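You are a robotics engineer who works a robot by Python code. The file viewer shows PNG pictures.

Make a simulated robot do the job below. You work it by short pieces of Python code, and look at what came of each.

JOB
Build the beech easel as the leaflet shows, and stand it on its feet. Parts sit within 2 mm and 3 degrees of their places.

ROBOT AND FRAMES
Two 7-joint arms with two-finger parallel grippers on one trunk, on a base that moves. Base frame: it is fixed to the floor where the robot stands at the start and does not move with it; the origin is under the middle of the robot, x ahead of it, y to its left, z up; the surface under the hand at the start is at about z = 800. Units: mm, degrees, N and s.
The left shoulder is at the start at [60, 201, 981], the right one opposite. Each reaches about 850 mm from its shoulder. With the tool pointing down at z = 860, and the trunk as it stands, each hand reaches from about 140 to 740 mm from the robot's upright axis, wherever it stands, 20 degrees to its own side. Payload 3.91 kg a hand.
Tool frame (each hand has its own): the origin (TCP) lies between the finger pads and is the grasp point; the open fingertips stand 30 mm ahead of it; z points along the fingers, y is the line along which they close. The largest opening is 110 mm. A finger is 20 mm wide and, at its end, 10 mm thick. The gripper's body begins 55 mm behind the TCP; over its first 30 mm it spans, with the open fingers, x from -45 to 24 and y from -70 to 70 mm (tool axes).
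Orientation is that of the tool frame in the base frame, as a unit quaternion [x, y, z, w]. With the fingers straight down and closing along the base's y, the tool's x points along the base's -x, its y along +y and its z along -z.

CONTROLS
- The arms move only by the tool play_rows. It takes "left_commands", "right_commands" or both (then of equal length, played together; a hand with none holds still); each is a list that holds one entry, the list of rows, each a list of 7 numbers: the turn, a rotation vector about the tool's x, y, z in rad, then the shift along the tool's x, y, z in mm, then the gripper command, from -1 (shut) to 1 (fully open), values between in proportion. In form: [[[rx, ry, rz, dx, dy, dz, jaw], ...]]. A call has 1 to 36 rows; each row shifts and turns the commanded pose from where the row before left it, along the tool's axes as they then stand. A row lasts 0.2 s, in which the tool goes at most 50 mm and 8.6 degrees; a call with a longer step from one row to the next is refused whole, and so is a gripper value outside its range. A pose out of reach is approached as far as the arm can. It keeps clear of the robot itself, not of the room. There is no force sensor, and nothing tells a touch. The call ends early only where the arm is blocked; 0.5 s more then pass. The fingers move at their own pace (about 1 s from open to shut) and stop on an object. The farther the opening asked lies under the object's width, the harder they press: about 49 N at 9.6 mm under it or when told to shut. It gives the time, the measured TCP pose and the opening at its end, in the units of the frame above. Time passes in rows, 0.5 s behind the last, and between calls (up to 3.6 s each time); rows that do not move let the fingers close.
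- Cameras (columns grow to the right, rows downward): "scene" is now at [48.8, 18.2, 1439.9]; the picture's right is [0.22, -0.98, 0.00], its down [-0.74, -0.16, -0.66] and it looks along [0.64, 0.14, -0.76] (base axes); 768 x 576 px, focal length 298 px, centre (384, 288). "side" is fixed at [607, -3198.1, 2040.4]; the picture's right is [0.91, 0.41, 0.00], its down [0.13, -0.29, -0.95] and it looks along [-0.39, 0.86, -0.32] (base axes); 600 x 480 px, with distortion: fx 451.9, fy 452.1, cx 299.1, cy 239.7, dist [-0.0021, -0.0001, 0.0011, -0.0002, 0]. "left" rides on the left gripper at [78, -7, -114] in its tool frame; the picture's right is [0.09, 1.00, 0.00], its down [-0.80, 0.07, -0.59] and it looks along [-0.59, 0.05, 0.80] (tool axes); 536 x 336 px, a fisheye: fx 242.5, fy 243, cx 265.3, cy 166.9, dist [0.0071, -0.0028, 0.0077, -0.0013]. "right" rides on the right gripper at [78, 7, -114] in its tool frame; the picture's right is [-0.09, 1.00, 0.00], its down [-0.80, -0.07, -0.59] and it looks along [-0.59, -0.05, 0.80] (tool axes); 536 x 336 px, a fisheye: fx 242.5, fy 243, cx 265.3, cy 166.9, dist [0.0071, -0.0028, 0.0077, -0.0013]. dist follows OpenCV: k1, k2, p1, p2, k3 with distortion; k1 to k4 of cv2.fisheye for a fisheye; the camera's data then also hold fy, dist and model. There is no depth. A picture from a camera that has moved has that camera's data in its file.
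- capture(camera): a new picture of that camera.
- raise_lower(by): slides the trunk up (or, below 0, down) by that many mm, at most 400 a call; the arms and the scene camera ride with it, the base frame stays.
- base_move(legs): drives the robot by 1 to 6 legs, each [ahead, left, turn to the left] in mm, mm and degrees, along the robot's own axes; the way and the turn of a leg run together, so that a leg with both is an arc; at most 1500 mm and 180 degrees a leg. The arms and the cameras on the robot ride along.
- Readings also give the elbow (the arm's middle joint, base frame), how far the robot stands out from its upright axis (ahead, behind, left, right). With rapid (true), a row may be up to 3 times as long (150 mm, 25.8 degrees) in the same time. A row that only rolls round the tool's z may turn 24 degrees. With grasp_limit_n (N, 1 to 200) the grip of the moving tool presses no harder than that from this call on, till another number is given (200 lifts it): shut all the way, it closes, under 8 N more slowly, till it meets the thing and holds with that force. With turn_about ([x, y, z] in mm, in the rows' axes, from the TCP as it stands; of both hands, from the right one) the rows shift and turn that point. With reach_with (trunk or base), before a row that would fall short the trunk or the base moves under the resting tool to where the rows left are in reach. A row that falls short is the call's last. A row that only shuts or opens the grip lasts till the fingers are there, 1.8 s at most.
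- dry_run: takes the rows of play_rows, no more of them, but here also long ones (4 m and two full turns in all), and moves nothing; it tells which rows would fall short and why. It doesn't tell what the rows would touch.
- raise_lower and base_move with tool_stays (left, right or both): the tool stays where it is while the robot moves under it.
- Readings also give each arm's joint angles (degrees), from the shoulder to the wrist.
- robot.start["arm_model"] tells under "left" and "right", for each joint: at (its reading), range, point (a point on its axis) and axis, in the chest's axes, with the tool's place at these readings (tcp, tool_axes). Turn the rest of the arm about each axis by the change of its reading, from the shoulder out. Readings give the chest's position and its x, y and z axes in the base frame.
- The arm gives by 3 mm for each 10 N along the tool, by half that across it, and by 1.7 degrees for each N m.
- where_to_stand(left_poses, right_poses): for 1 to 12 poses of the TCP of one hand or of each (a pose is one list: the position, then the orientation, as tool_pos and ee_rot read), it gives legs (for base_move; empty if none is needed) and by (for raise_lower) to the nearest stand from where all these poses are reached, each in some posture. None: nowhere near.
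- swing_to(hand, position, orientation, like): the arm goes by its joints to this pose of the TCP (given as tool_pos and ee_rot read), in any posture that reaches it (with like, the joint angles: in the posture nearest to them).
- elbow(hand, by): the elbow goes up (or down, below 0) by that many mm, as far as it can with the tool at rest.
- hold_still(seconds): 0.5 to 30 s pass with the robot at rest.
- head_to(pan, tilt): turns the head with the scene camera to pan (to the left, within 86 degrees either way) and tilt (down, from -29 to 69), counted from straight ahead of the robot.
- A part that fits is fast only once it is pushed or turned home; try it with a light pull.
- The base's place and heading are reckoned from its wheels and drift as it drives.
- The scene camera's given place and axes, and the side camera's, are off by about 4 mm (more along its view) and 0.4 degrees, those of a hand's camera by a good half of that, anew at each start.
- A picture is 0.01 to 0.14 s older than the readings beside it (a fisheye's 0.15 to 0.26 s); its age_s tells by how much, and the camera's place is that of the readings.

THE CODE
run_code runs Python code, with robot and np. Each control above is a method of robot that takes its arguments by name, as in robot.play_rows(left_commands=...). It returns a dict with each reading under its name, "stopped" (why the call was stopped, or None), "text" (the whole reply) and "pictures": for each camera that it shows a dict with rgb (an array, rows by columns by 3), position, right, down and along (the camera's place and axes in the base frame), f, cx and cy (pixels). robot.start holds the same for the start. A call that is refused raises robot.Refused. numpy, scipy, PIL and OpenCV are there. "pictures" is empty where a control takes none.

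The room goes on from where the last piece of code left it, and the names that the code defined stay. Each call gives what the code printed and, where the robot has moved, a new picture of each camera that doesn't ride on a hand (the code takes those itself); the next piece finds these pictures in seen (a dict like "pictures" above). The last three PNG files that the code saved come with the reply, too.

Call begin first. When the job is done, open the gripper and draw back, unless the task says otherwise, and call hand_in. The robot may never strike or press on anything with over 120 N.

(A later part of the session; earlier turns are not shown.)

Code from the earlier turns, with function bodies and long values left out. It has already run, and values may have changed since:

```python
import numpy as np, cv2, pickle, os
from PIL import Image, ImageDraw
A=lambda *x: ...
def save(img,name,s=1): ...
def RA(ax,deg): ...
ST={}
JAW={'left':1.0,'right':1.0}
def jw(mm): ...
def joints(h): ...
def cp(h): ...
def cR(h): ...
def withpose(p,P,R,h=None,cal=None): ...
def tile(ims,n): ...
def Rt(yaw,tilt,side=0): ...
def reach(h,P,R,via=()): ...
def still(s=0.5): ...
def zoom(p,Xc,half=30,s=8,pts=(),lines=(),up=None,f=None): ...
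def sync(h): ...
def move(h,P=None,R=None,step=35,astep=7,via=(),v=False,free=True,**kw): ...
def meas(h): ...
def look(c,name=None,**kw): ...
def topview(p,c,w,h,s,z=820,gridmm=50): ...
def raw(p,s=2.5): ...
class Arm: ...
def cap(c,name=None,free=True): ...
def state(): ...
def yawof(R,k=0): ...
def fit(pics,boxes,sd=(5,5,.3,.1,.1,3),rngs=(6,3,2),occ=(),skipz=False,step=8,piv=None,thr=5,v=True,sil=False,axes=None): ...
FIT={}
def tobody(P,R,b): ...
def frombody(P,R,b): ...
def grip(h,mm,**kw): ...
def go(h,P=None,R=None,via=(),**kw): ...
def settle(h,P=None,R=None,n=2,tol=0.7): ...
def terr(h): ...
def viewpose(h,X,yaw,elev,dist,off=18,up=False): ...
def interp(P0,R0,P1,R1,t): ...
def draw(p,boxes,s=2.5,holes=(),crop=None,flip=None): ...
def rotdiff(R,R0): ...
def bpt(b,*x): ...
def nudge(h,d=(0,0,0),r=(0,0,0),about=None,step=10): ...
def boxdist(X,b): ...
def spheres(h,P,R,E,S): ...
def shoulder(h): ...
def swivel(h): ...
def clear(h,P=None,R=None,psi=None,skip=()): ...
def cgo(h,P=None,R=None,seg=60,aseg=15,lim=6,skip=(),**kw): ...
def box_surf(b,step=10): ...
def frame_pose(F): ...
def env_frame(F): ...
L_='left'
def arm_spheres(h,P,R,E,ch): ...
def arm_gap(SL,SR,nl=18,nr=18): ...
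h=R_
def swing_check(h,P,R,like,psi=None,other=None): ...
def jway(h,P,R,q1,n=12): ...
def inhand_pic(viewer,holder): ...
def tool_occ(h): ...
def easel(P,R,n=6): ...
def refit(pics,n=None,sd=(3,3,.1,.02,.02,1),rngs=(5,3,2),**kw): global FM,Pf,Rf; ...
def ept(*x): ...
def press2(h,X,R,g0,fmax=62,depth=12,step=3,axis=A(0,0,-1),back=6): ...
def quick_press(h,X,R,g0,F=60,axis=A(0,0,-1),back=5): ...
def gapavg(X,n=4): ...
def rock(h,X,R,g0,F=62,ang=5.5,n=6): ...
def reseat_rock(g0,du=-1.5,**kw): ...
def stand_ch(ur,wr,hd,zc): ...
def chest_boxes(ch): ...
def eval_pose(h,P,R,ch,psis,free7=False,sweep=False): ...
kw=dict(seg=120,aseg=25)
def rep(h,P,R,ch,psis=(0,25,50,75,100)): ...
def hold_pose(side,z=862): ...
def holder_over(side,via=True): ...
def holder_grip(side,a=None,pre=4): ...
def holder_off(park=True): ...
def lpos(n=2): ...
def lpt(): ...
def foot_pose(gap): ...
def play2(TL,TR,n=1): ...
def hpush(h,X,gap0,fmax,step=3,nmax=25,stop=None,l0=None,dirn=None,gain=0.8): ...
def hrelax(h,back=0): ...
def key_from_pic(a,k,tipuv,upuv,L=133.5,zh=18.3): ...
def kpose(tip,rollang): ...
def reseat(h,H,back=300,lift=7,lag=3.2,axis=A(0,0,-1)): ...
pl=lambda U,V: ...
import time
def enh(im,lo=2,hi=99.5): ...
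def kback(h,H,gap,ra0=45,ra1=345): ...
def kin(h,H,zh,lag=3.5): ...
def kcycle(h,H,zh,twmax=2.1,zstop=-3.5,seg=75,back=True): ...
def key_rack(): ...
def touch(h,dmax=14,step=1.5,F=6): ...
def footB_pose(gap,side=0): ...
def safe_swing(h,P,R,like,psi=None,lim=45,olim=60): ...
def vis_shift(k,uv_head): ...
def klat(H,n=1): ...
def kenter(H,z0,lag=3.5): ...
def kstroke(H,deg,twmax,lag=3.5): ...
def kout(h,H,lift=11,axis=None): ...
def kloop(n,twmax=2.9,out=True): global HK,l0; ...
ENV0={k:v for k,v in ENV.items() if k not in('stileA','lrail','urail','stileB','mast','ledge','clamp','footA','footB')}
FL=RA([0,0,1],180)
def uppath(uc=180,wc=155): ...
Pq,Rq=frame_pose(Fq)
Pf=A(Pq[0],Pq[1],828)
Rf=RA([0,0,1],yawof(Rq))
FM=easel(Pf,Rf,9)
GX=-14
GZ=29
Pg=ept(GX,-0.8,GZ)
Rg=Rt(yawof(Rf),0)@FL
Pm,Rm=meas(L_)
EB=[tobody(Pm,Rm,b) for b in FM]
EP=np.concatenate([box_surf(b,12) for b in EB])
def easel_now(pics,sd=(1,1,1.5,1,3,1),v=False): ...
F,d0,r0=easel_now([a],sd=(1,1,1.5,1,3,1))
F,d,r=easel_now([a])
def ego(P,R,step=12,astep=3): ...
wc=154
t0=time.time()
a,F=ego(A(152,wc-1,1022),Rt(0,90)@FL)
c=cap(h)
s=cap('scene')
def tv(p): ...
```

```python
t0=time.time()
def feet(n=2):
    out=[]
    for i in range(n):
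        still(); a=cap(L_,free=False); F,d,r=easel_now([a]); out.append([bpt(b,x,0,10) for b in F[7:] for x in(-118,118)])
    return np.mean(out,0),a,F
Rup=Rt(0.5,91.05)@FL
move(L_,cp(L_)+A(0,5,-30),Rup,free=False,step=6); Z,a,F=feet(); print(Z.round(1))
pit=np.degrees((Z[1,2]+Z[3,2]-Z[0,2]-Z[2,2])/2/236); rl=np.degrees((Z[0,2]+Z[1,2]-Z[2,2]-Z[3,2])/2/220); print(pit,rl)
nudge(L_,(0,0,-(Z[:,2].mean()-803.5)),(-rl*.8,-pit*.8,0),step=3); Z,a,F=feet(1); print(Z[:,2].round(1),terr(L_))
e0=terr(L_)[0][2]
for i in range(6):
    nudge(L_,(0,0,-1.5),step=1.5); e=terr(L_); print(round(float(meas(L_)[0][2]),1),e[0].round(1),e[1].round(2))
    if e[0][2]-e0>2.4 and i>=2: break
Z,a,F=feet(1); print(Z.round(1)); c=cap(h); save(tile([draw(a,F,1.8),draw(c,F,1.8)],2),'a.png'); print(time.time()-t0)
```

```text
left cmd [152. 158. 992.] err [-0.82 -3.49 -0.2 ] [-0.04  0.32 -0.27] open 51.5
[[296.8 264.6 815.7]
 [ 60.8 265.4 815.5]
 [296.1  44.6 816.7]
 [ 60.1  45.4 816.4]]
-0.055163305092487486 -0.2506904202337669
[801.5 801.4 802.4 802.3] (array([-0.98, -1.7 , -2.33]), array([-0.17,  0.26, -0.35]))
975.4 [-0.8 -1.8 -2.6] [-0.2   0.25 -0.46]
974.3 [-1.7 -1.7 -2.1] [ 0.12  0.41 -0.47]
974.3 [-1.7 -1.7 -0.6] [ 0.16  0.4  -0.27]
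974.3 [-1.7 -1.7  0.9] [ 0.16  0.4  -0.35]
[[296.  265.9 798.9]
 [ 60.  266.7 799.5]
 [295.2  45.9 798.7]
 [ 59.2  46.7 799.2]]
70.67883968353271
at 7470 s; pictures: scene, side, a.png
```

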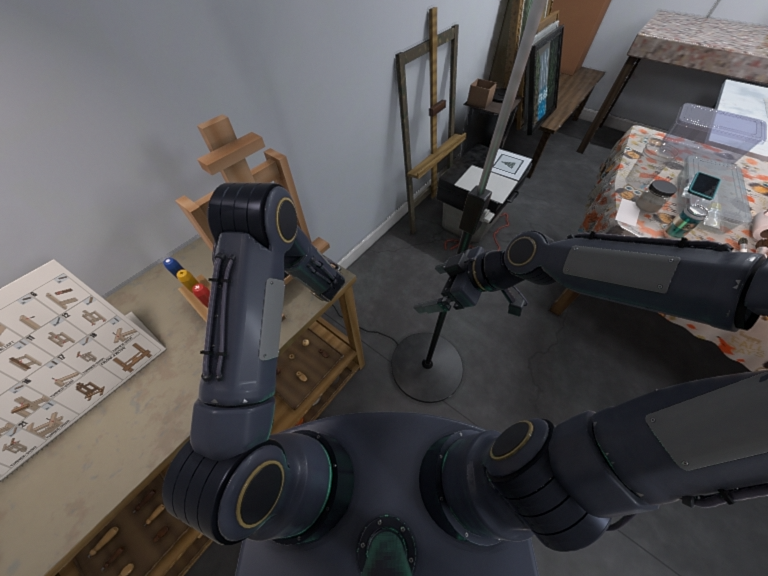

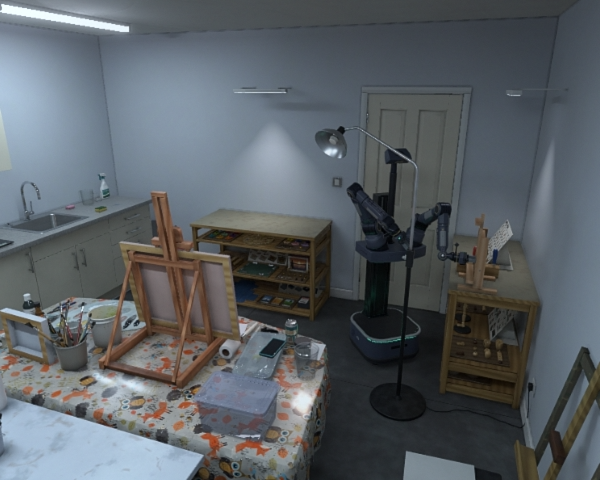

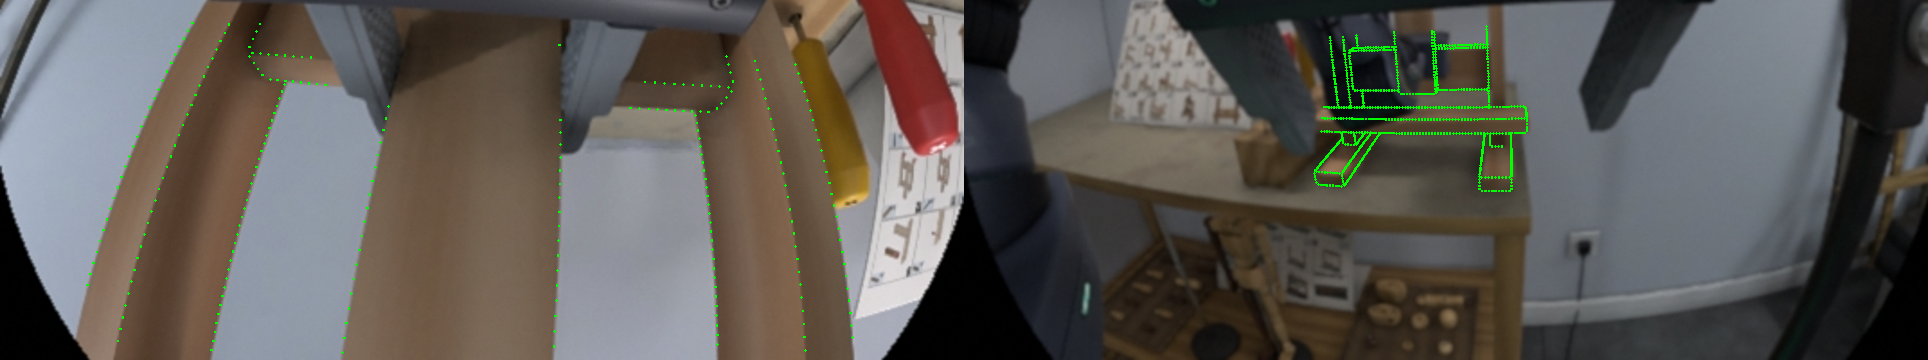

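```python
t0=time.time()
FU=F
grip(L_,57); grip(L_,82)
move(L_,cp(L_)+A(-50,0,0),free=False,step=8); move(L_,cp(L_)+A(-60,0,15),free=False,step=20); sync(L_)
env_frame(FU); a=look(L_); c=cap(h)
F=fit([a,c],FU,sd=(3,3,1,1,1,1),rngs=(5,3,2)); print([bpt(b,x,0,10).round(1) for b in F[7:] for x in(-118,118)])
save(tile([draw(a,F,1.8),draw(c,F,1.8)],2),'a.png'); state(); print(time.time()-t0)
```

```text
left opening 56.9 err [-1.85 -1.59 -0.73]
left opening 82.0 err [-2.08 -1.87 -0.53]
fit d [ 0.59  0.57 -1.16 -0.04 -0.51  0.29] n 475 med px 0.43 sd [0.2  0.05 0.13 0.04 0.11 0.07] -> P [179.08 266.68 988.04] yaw -175.61
[array([298.3, 266.9, 798.8]), array([ 62.3, 266.6, 797.3]), array([298.6,  46.9, 798.7]), array([ 62.6,  46.6, 797.2])]
left [ 41.07 156.75 987.3 ] z [ 1.   -0.    0.02] x [-0.02 -0.01  1.  ] op 82.0 q [ -25.7   62.9  -10.   110.2 -109.5   96.2  -17. ] el [-140.58  245.09 1283.5 ]
right [-285.73   49.51 1047.7 ] z [ 0.63  0.11 -0.77] x [-0.75 -0.14 -0.64] op 101.8 q [ 46.4  14.4  56.3 126.6   3.6  25.3 -61.6] el [-663.35  100.35 1382.5 ]
robot [-451.36  425.24  -51.36] chest z 1092.8999999999994 t 7477.2
15.354542970657349
at 7477 s; pictures: scene, side, a.png
```

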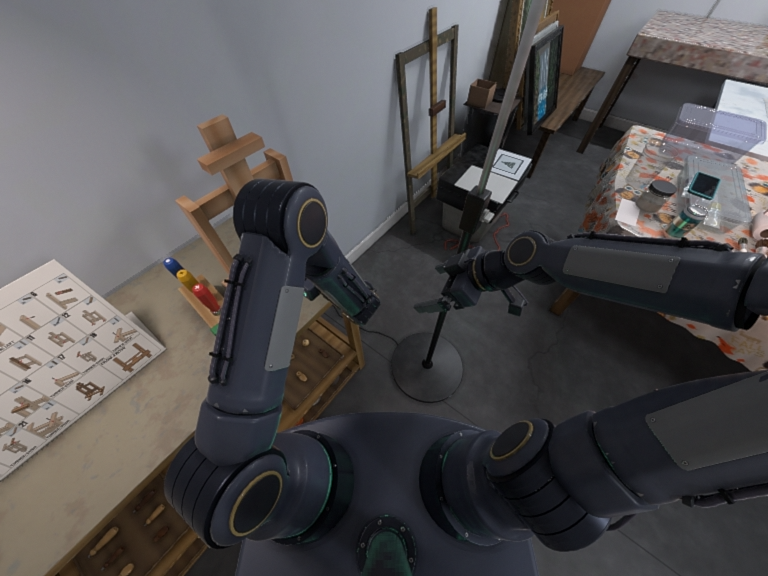

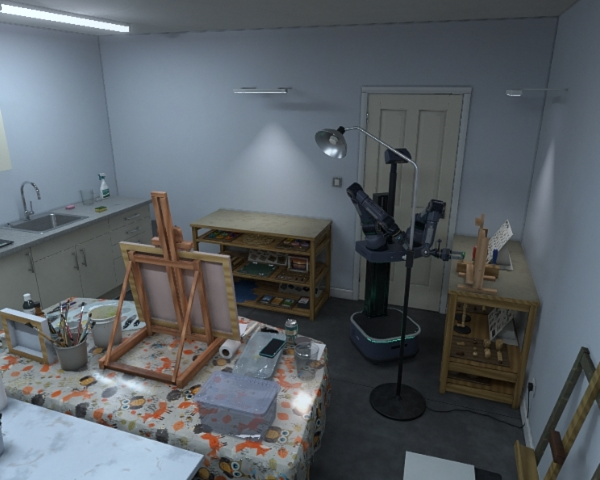

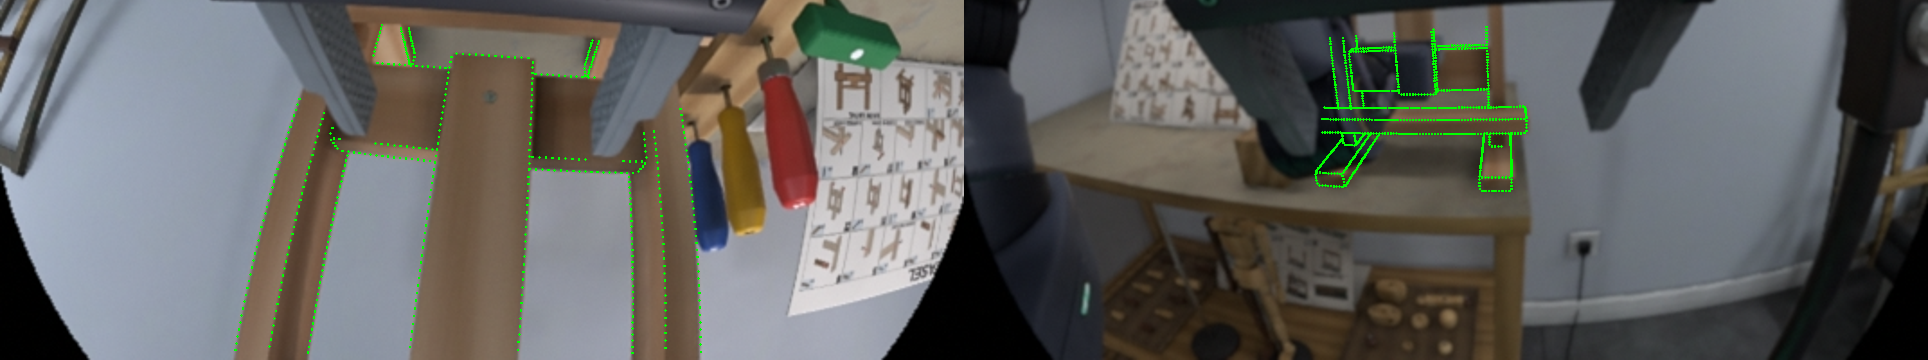

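```python
t0=time.time()
FU=F; env_frame(FU)
cgo(L_,A(-10,200,1060),Rt(0,55)@FL,**kw); cgo(L_,A(-30,330,1100),Rt(0,15)@FL,**kw); print(joints(L_),ST['left_elbow'])
JAW[L_]=jw(110); cgo(L_,A(-20,480,1100),Rt(-100,0),**kw); cgo(L_,A(-30,620,1090),Rt(-20,10),**kw); print(joints(L_),ST['left_elbow'])
V=[]
JAW[h]=jw(110)
for P,R in[(A(-130,150,1060),Rt(0,48)),(A(-40,160,1200),Rt(0,50)),(A(-50,150,960),Rt(0,42))]:
    cgo(h,P,R,**kw); V.append(look(h)); print(joints(h),clear(h)[:2])
F=fit(V,FU,sd=(3,3,1,1,1,1),rngs=(5,3,2))
save(tile([draw(p,F,1.8) for p in V],2),'a.png'); save(tile([raw(p,1.8) for p in V],2),'b.png'); print(time.time()-t0)
```

```text
[  -9.5   -6.3    1.6  121.5  -36.3   65.9 -103.4] [-179.88  608.65 1405.  ]
[ 36.8 -34.8 -25.1 124.5 -20.7  61.8 -25.7] [-360.22  613.66 1392.1 ]
[-38.6  25.8  -2.9 121.1  -9.1  -0.7 -11.4] [(225, 'key', 46), (252, 'rack', 46)]
[-47.5  27.2  -4.   92.9  -8.   24.7  -6.4] [(138, 'clamp', 42), (169, 'mast', 42)]
[-40.   49.1  -5.5 105.6  -9.7  -3.   -9. ] [(140, 'key', 46), (148, 'ledge', 42)]
fit d [ 0.64 -2.12  0.11 -0.25  0.64 -0.13] n 1072 med px 0.31 sd [0.17 0.04 0.08 0.02 0.06 0.05] -> P [179.71 264.56 988.15] yaw 38.89
35.27194547653198
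at 7501 s; pictures: scene, side, a.png, b.png
```

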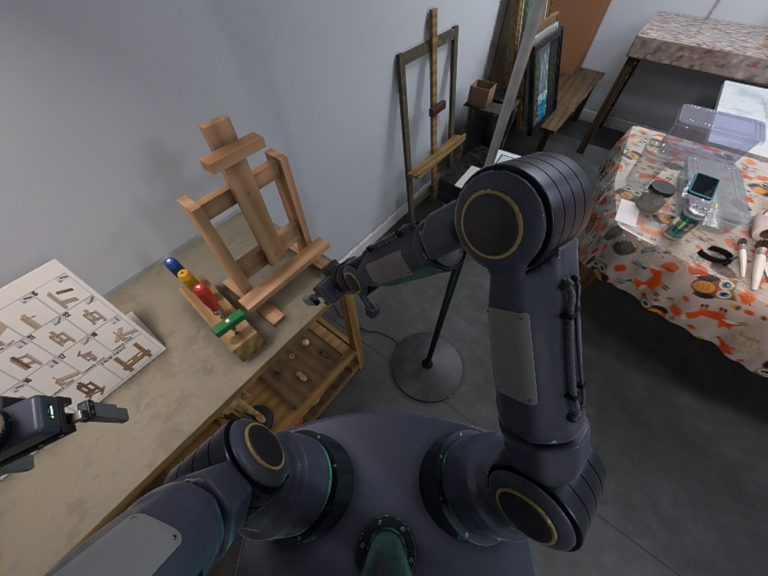

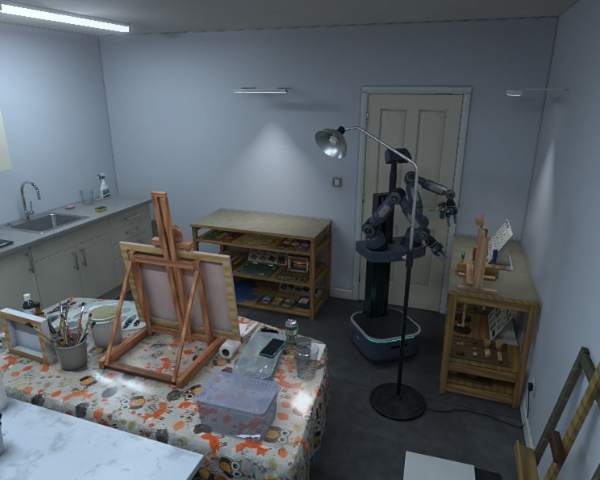

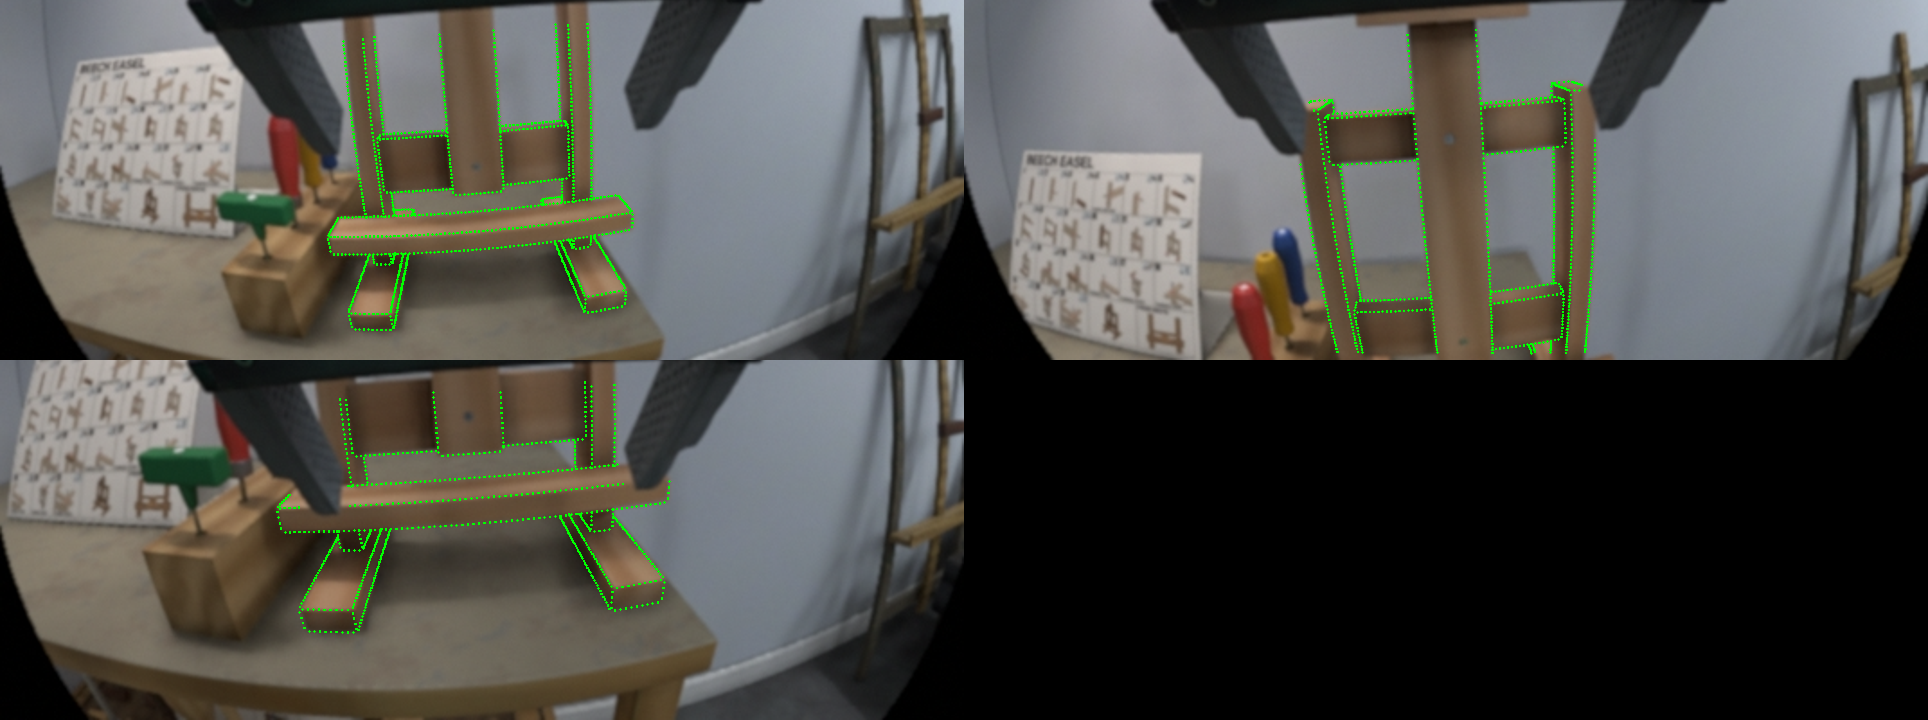

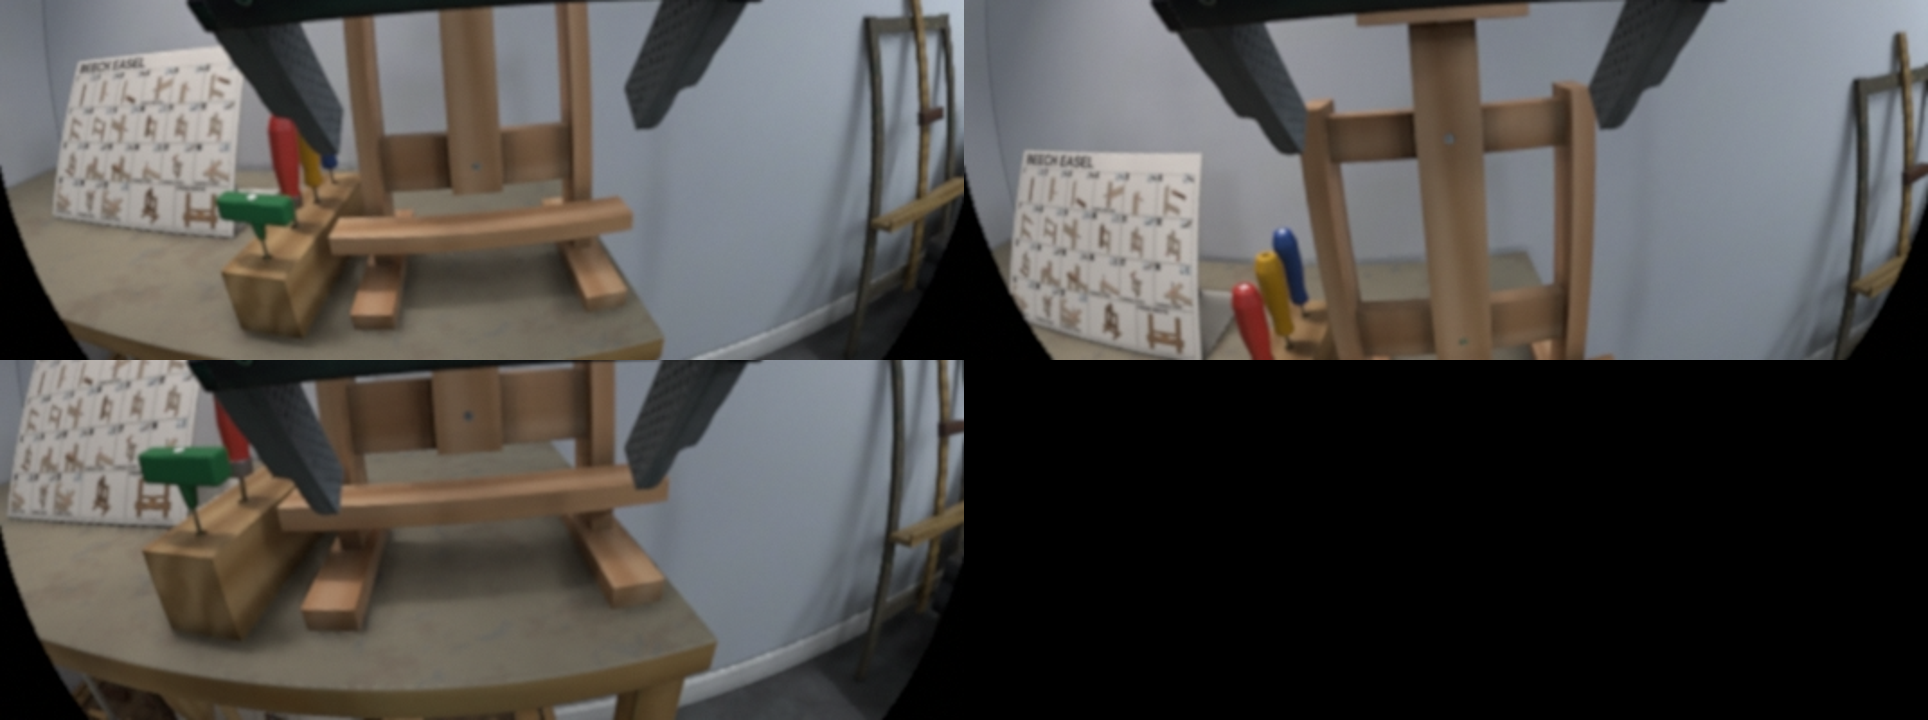

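```python
t0=time.time()
for P,R in[(A(-60,280,1010),Rt(-25,42)),(A(-50,40,1010),Rt(20,42)),(A(-40,160,1290),Rt(0,52))]:
    cgo(h,P,R,**kw); V.append(look(h)); print(joints(h),clear(h)[:2])
F=fit(V,F,sd=(3,3,1,1,1,1),rngs=(4,2))
# take out each picture's own pose noise against the whole easel
V2=[]
for p in V:
    fit([p],F,sd=(1.5,1.5,1.5,.4,.4,.4),rngs=(3,2),piv=p['position'],v=False); Rm,t=FIT['T']; V2.append(withpose(p,Rm.T@(p['P']-t),Rm.T@p['R']))
Pe,Re=frame_pose(F)
for k,n in enumerate(('stileA','lrail','urail','stileB','mast','ledge','clamp','footA','footB')):
    oc=[[x[0],x[1],x[2]-1.5,x[3]+1.5] for j,x in enumerate(F) if j!=k]
    b=fit(V2,F[k],sd=(2,2,2,1.5,1.5,1.5),rngs=(3,2),occ=oc,v=False,step=5); print(n,(Re.T@(b[0]-F[k][0])).round(1),(Re.T@rotdiff(b[1],F[k][1])).round(1))
print('tilt',np.degrees(np.arccos(Re[2,0])))
save(tile([draw(p,F,1.8) for p in V2[3:]]+[raw(V2[-1],1.8)],2),'a.png'); print(time.time()-t0)
```

```text
[-88.6  54.5 -32.4 104.7 -36.3  13.7  72.9] [(92, 'key', 46), (127, 'rack', 46)]
[ 10.8  57.7  49.7  87.3 -45.4  35.  -23.9] [(106, 'lamp', 13), (160, 'ledge', 42)]
[-17.1  30.3  46.   80.8 -44.5  45.5  17.6] [(138, 'clamp', 42), (168, 'mast', 42)]
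fit d [-0.4  -0.12  0.3   0.2  -0.05  0.23] n 2039 med px 0.38 sd [0.12 0.03 0.06 0.01 0.03 0.03] -> P [179.31 264.43 988.45] yaw 3.94
stileA [-0.2 -0.2 -0.4] [-0.2 -0.1  0.1]
lrail [ 1.5 -0.6  2.5] [ 2.7  2.1 -1. ]
urail [ 0.3  0.  -0.1] [ 0.4 -1.3  0. ]
stileB [ 0.1 -0.3 -0.3] [-0.1  0.2 -0. ]
mast [ 0.1  0.2 -0.4] [-0.3 -0.  -0.2]
ledge [-0.7  0.2 -1.4] [ 0.2 -0.1 -0.1]
clamp [-0.3 -0.3 -0.6] [-0.5  1.   0.1]
footA [0.2 0.4 0.6] [ 0.5 -0.1 -0.4]
footB [-0.   0.2  0.9] [0.1 0.  0.9]
tilt 0.2177639819096444
26.64467191696167
at 7513 s; pictures: scene, side, a.png
```

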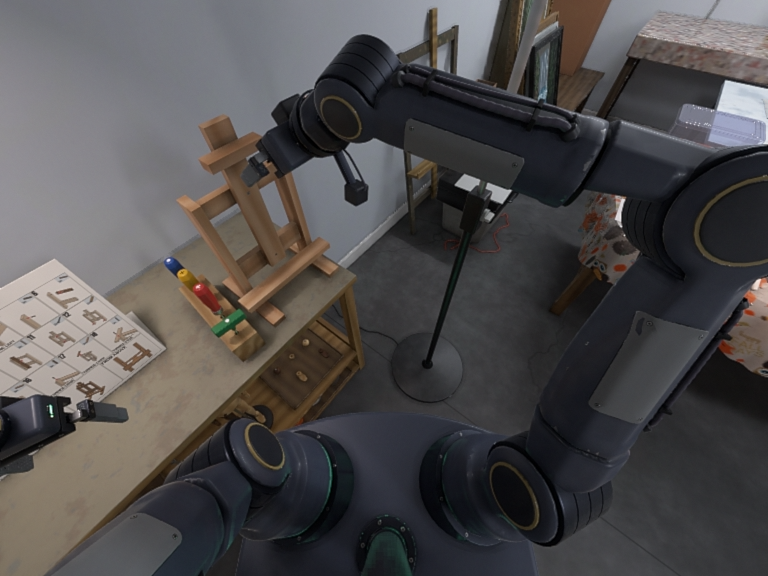

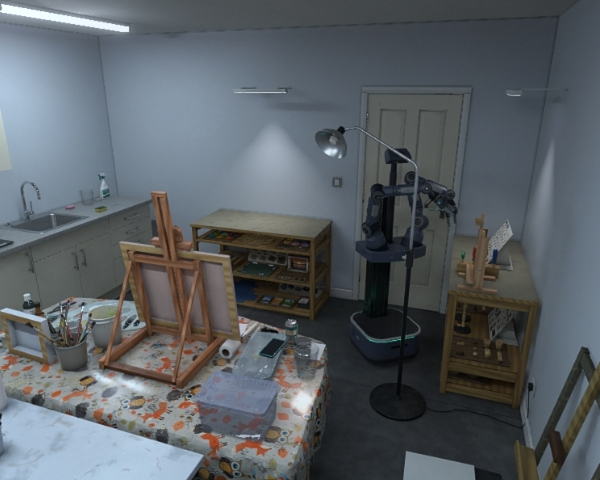

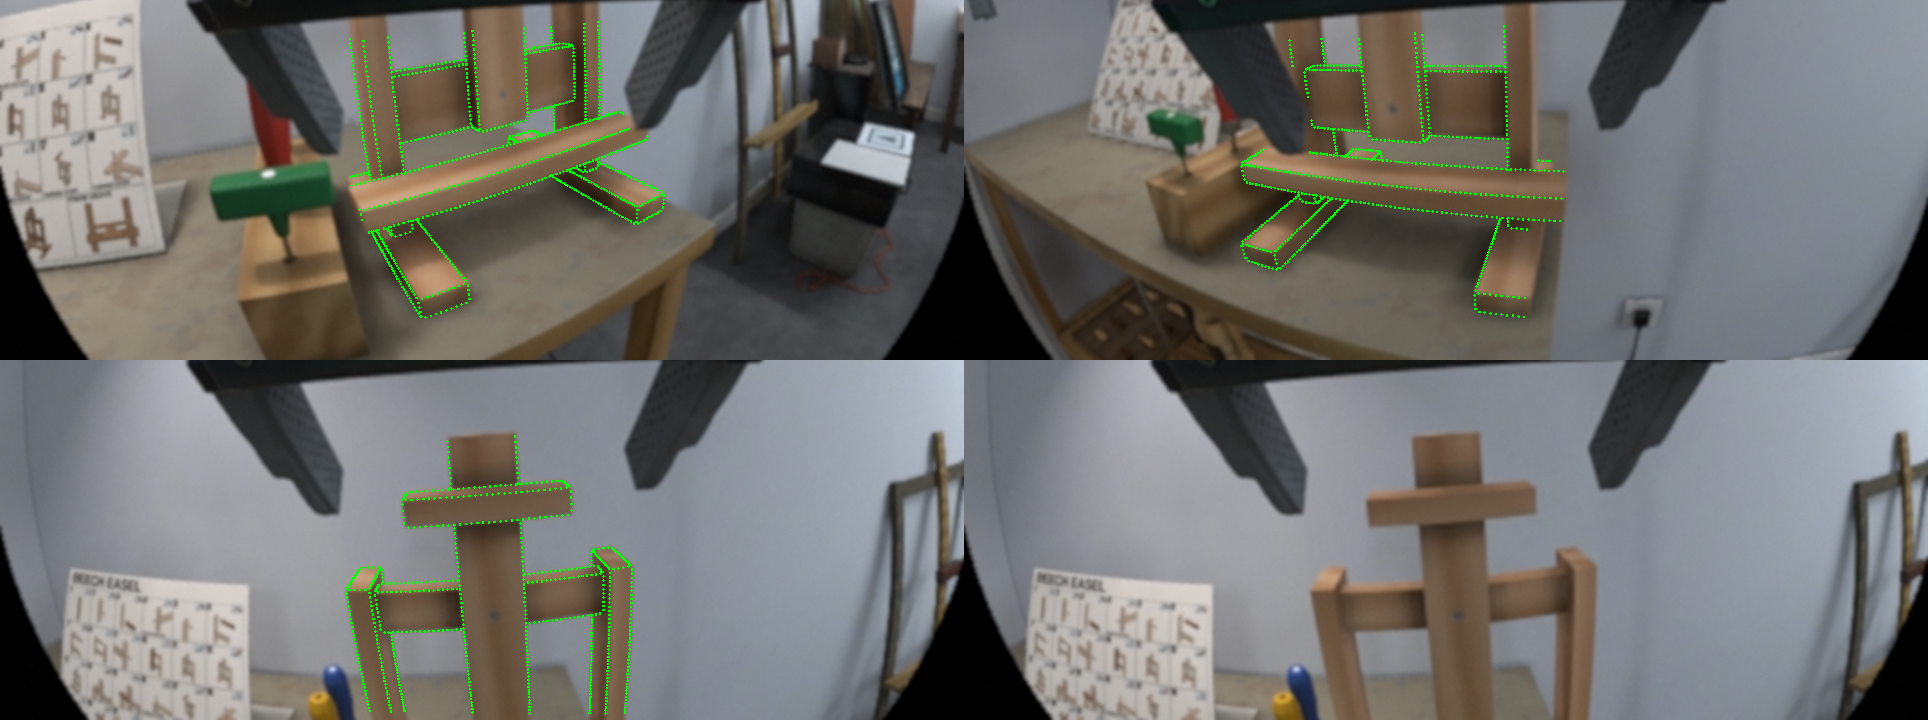

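```python
t0=time.time()
X=F[1][0]+A(-5,0,5); V3=[]
for ya,el in[(18,30),(0,38),(-18,30)]:
    P,R=viewpose(h,X,ya,el,290,off=36); print(P.round(),clear(h,P,R)[:2])
    cgo(h,P,R,lim=30,**kw); V3.append(look(h))
V4=[]
oth=[F[0],F[3],F[4],F[5]]
for p in V3:
    fit([p],F,sd=(1.5,1.5,1.5,.4,.4,.4),rngs=(4,2),piv=p['position'],v=False); Rm,t=FIT['T']; V4.append(withpose(p,Rm.T@(p['P']-t),Rm.T@p['R']))
for k,n in ((0,'stileA'),(1,'lrail'),(3,'stileB'),(4,'mast'),(5,'ledge')):
    oc=[[x[0],x[1],x[2]-1.5,x[3]+1.5] for j,x in enumerate(F) if j!=k]
    b=fit(V4,F[k],sd=(2,2,2,1.5,1.5,1.5),rngs=(3,2),occ=oc,v=False,step=4); print(n,(Re.T@(b[0]-F[k][0])).round(1),(Re.T@rotdiff(b[1],F[k][1])).round(1))
save(tile([draw(p,F,3.2,crop=(120,10,420,190)) for p in V4]+[enh(zoom(V4[1],X,(150,90),3.2))],2),'a.png'); print(time.time()-t0)
```

```text
[  48.  106. 1006.] [(67, 'stileB', 42), (89, 'lrail', 42)]
[  51.  147. 1024.] [(72, 'clamp', 16), (75, 'mast', 30)]
[  44.  189. 1006.] [(72, 'stileA', 46), (81, 'key', 46)]
stileA [-0.   1.  -0.1] [0.5 0.2 0.6]
lrail [0.9 0.  0.2] [-0.8 -1.1  0.4]
stileB [-0.  -0.6 -0.9] [ 0.1  0.6 -0.2]
mast [-0.2 -0.7 -0.2] [-0.4 -0.1 -0.4]
ledge [-1.  -0.3 -0.8] [ 0.3 -0.7 -0.5]
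18.036191940307617
at 7520 s; pictures: scene, side, a.png
```

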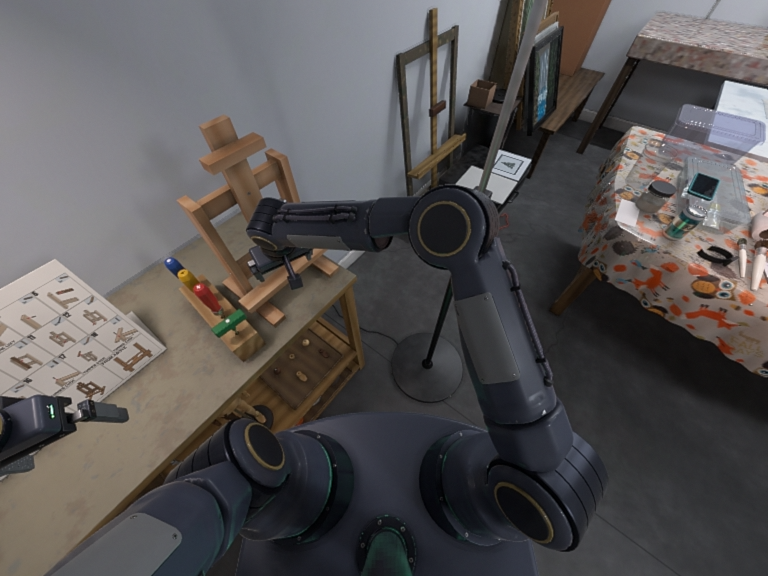

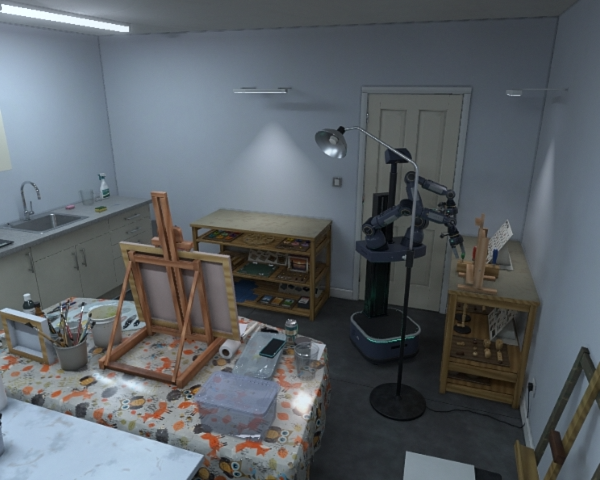

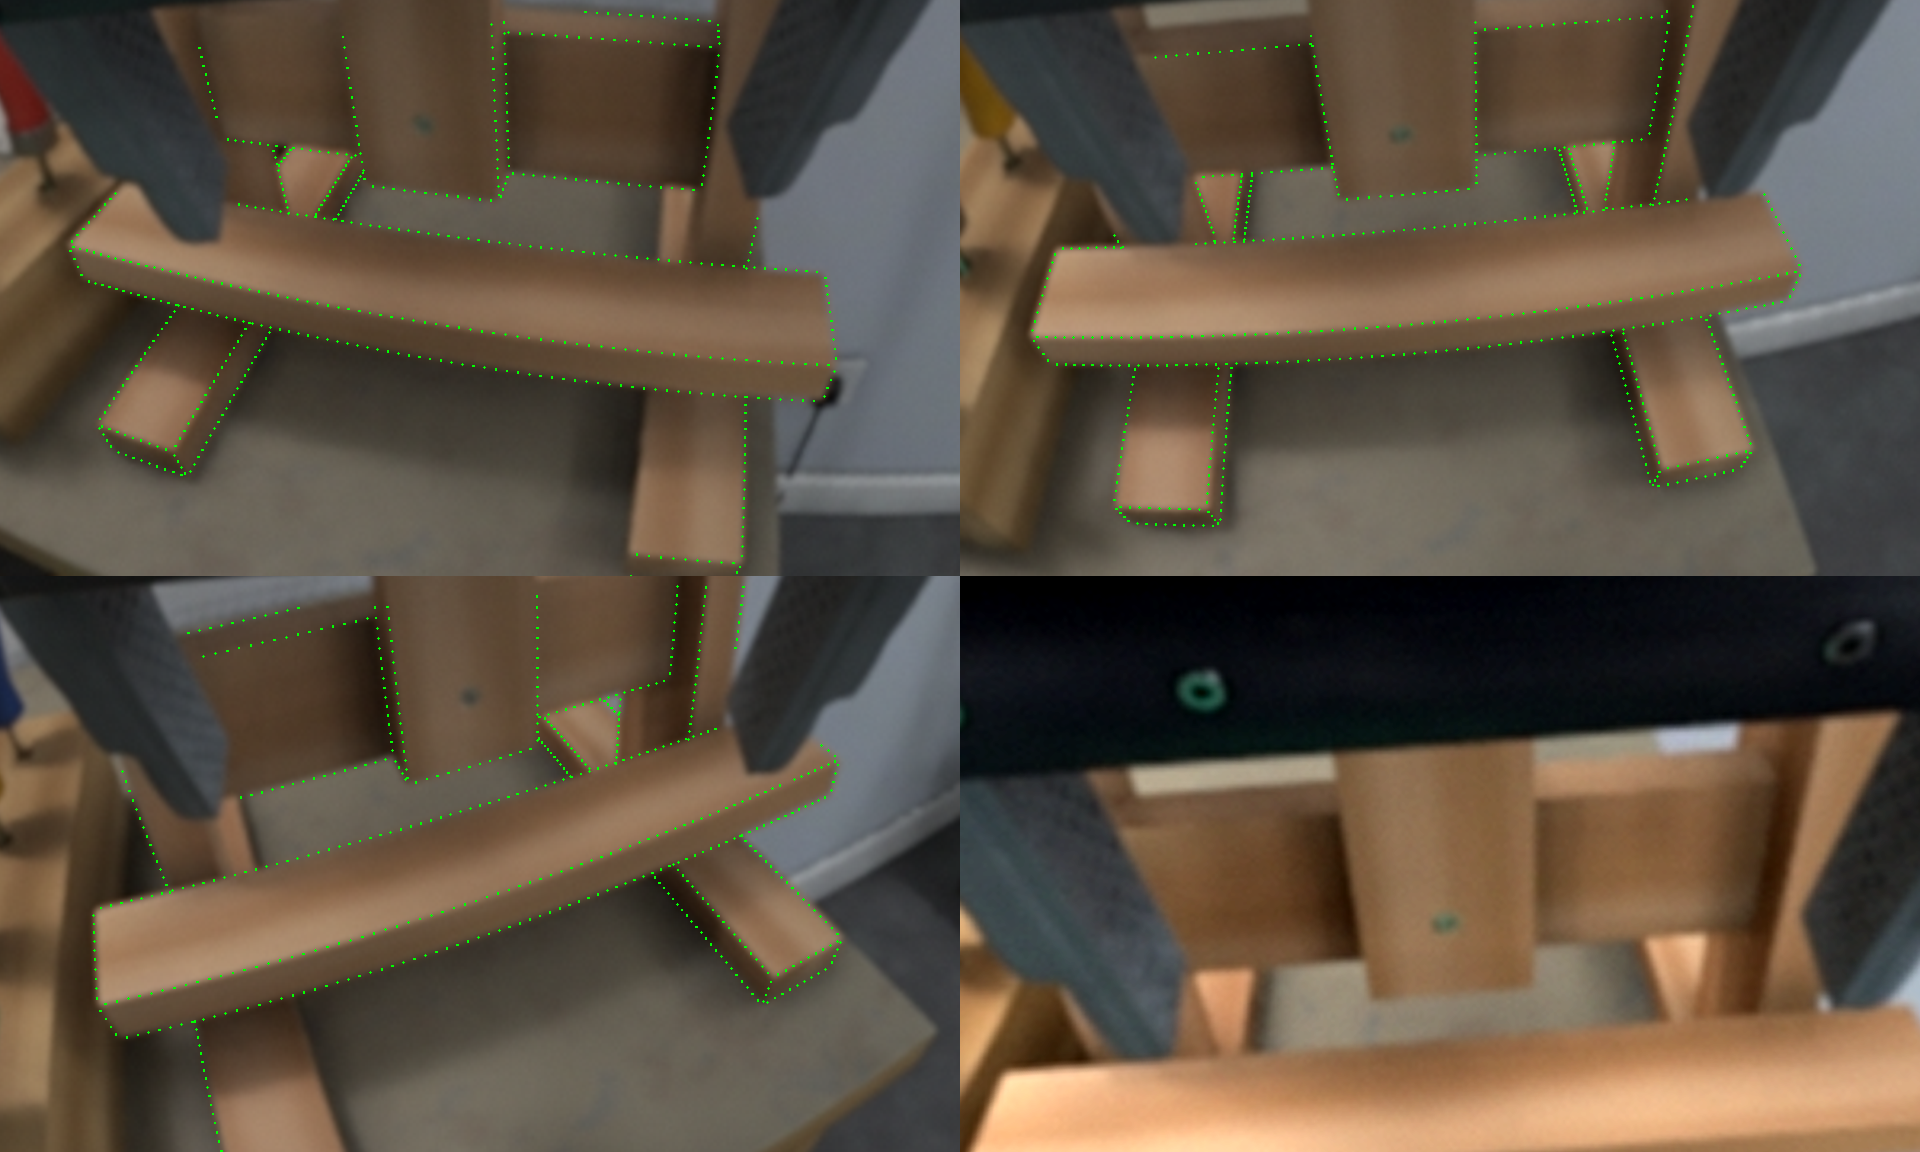

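```python
t0=time.time()
cgo(h,A(-90,170,1040),Rt(0,20),**kw); cgo(h,A(-200,100,1070),Rt(0,30),**kw)
cgo(L_,A(-90,650,1100),Rt(0,25),**kw)
still(4); a=look(L_); c=cap(h); s=cap('scene')
F2_=fit([c],F,sd=(3,3,1,1,1,1),rngs=(4,2)); state()
save(tile([raw(a,1.8),raw(c,1.8)],2),'a.png'); save(s['rgb'][80:480,0:480],'b.png',3)
```

```text
fit d [-1.44  0.91 -0.32 -0.03 -0.43  0.26] n 233 med px 0.27 sd [0.57 0.25 0.33 0.11 0.16 0.17] -> P [177.87 265.34 988.12] yaw 166.61
left [ -89.47  649.98 1098.9 ] z [ 0.42 -0.   -0.91] x [-0.91  0.   -0.42] op 109.2 q [ 52.6 -53.9 -26.6 133.8 -17.6  54.4 -24. ] el [-462.29  549.15 1354.8 ]
right [-201.29   99.49 1070.9 ] z [ 0.5  -0.   -0.86] x [-0.86  0.   -0.5 ] op 110.2 q [  8.2  22.5  45.1 116.7 -40.4  35.1   8.7] el [-585.6    73.33 1380.6 ]
robot [-451.36  425.24  -51.36] chest z 1092.3999999999994 t 7530.2
at 7530 s; pictures: scene, side, a.png, b.png
```

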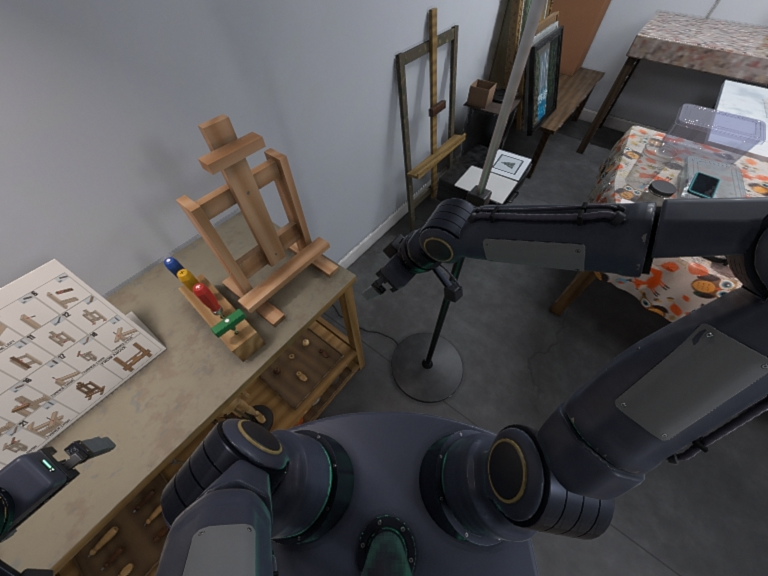

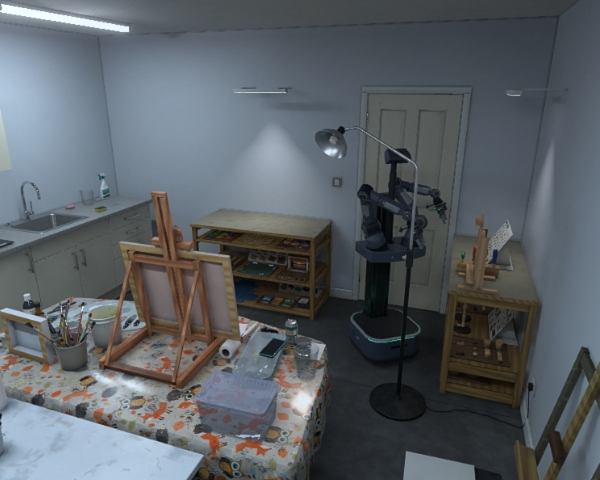

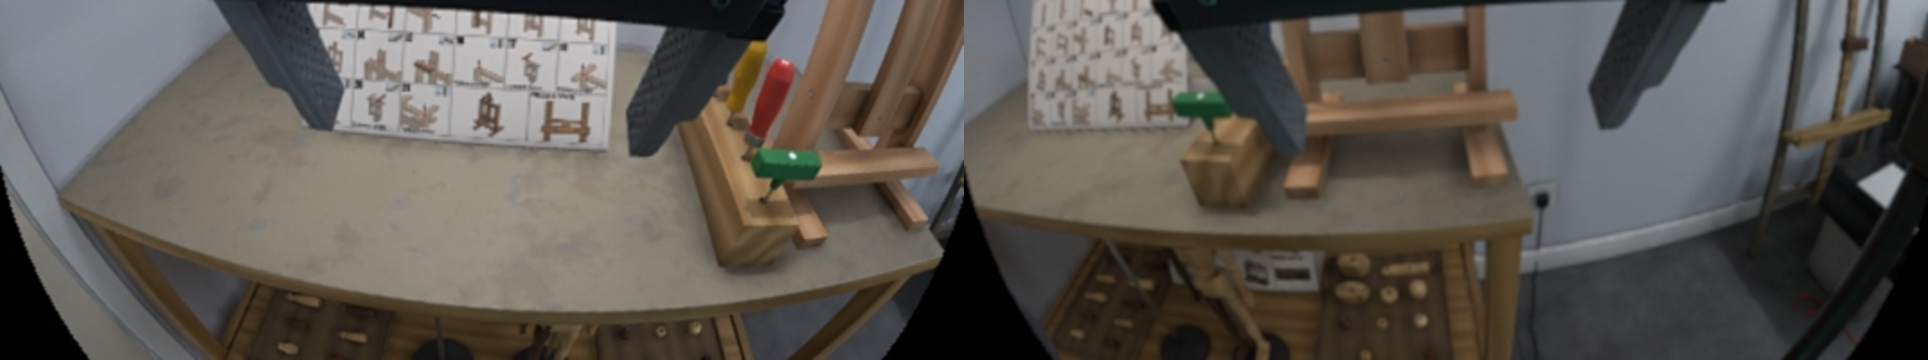

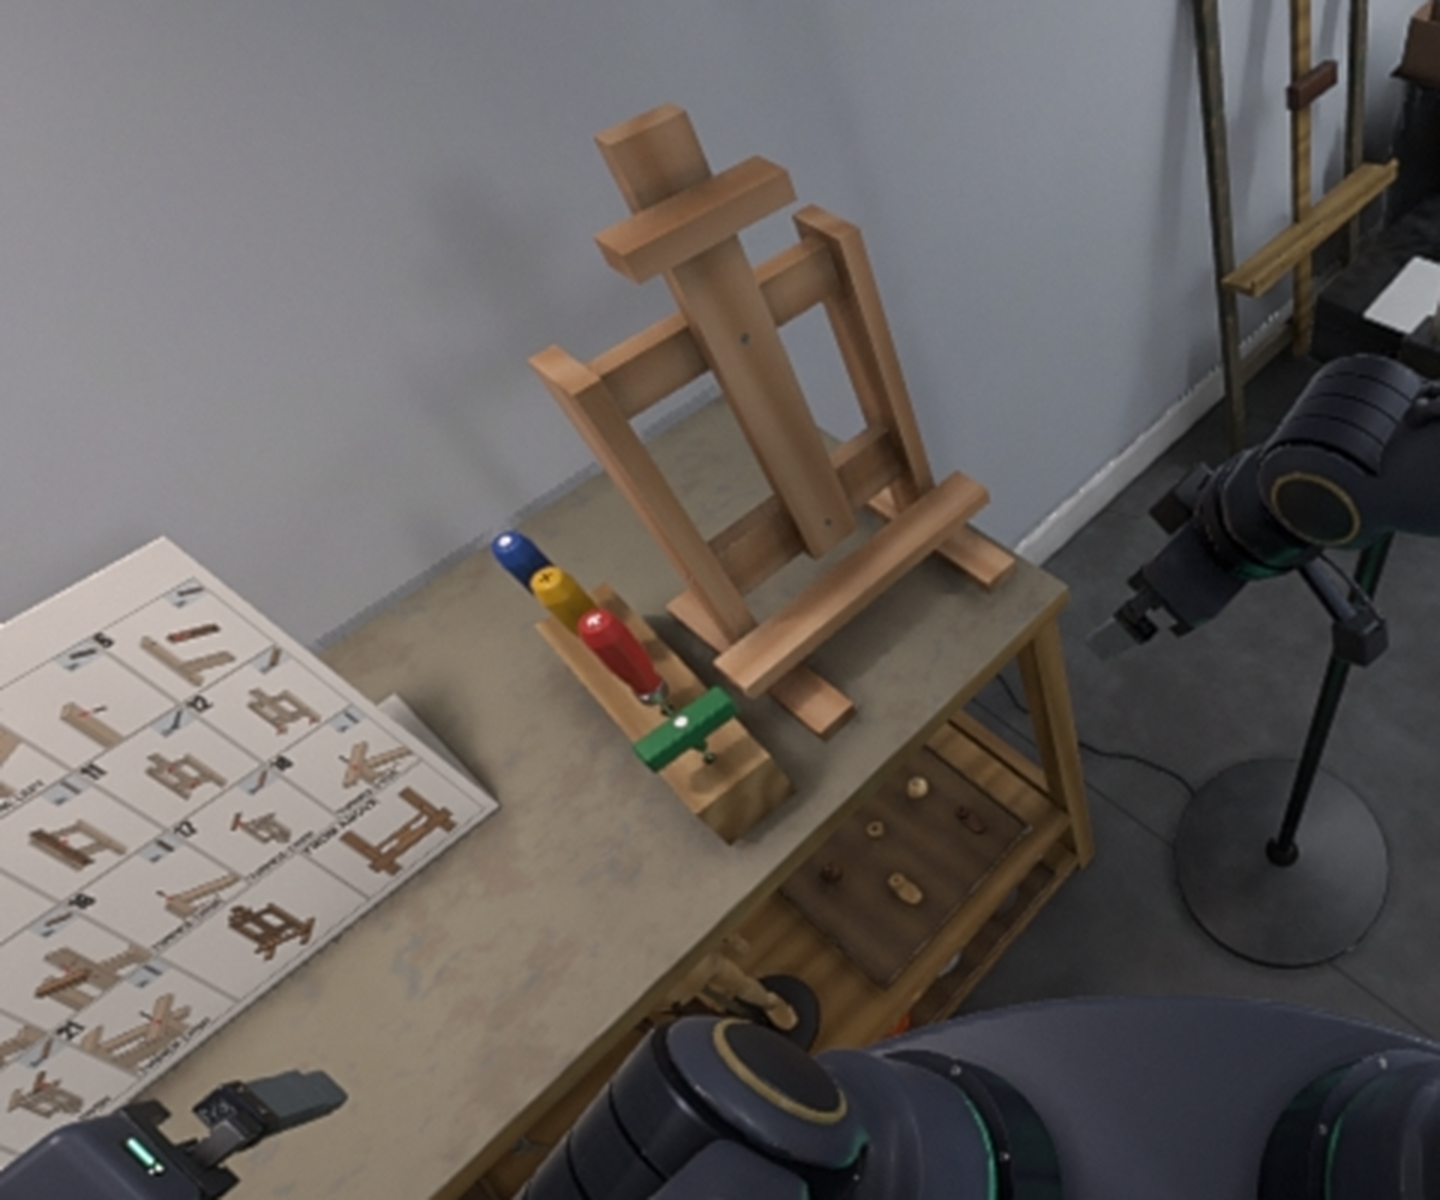

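Request:
hand_in()

```text
Handed in.
```

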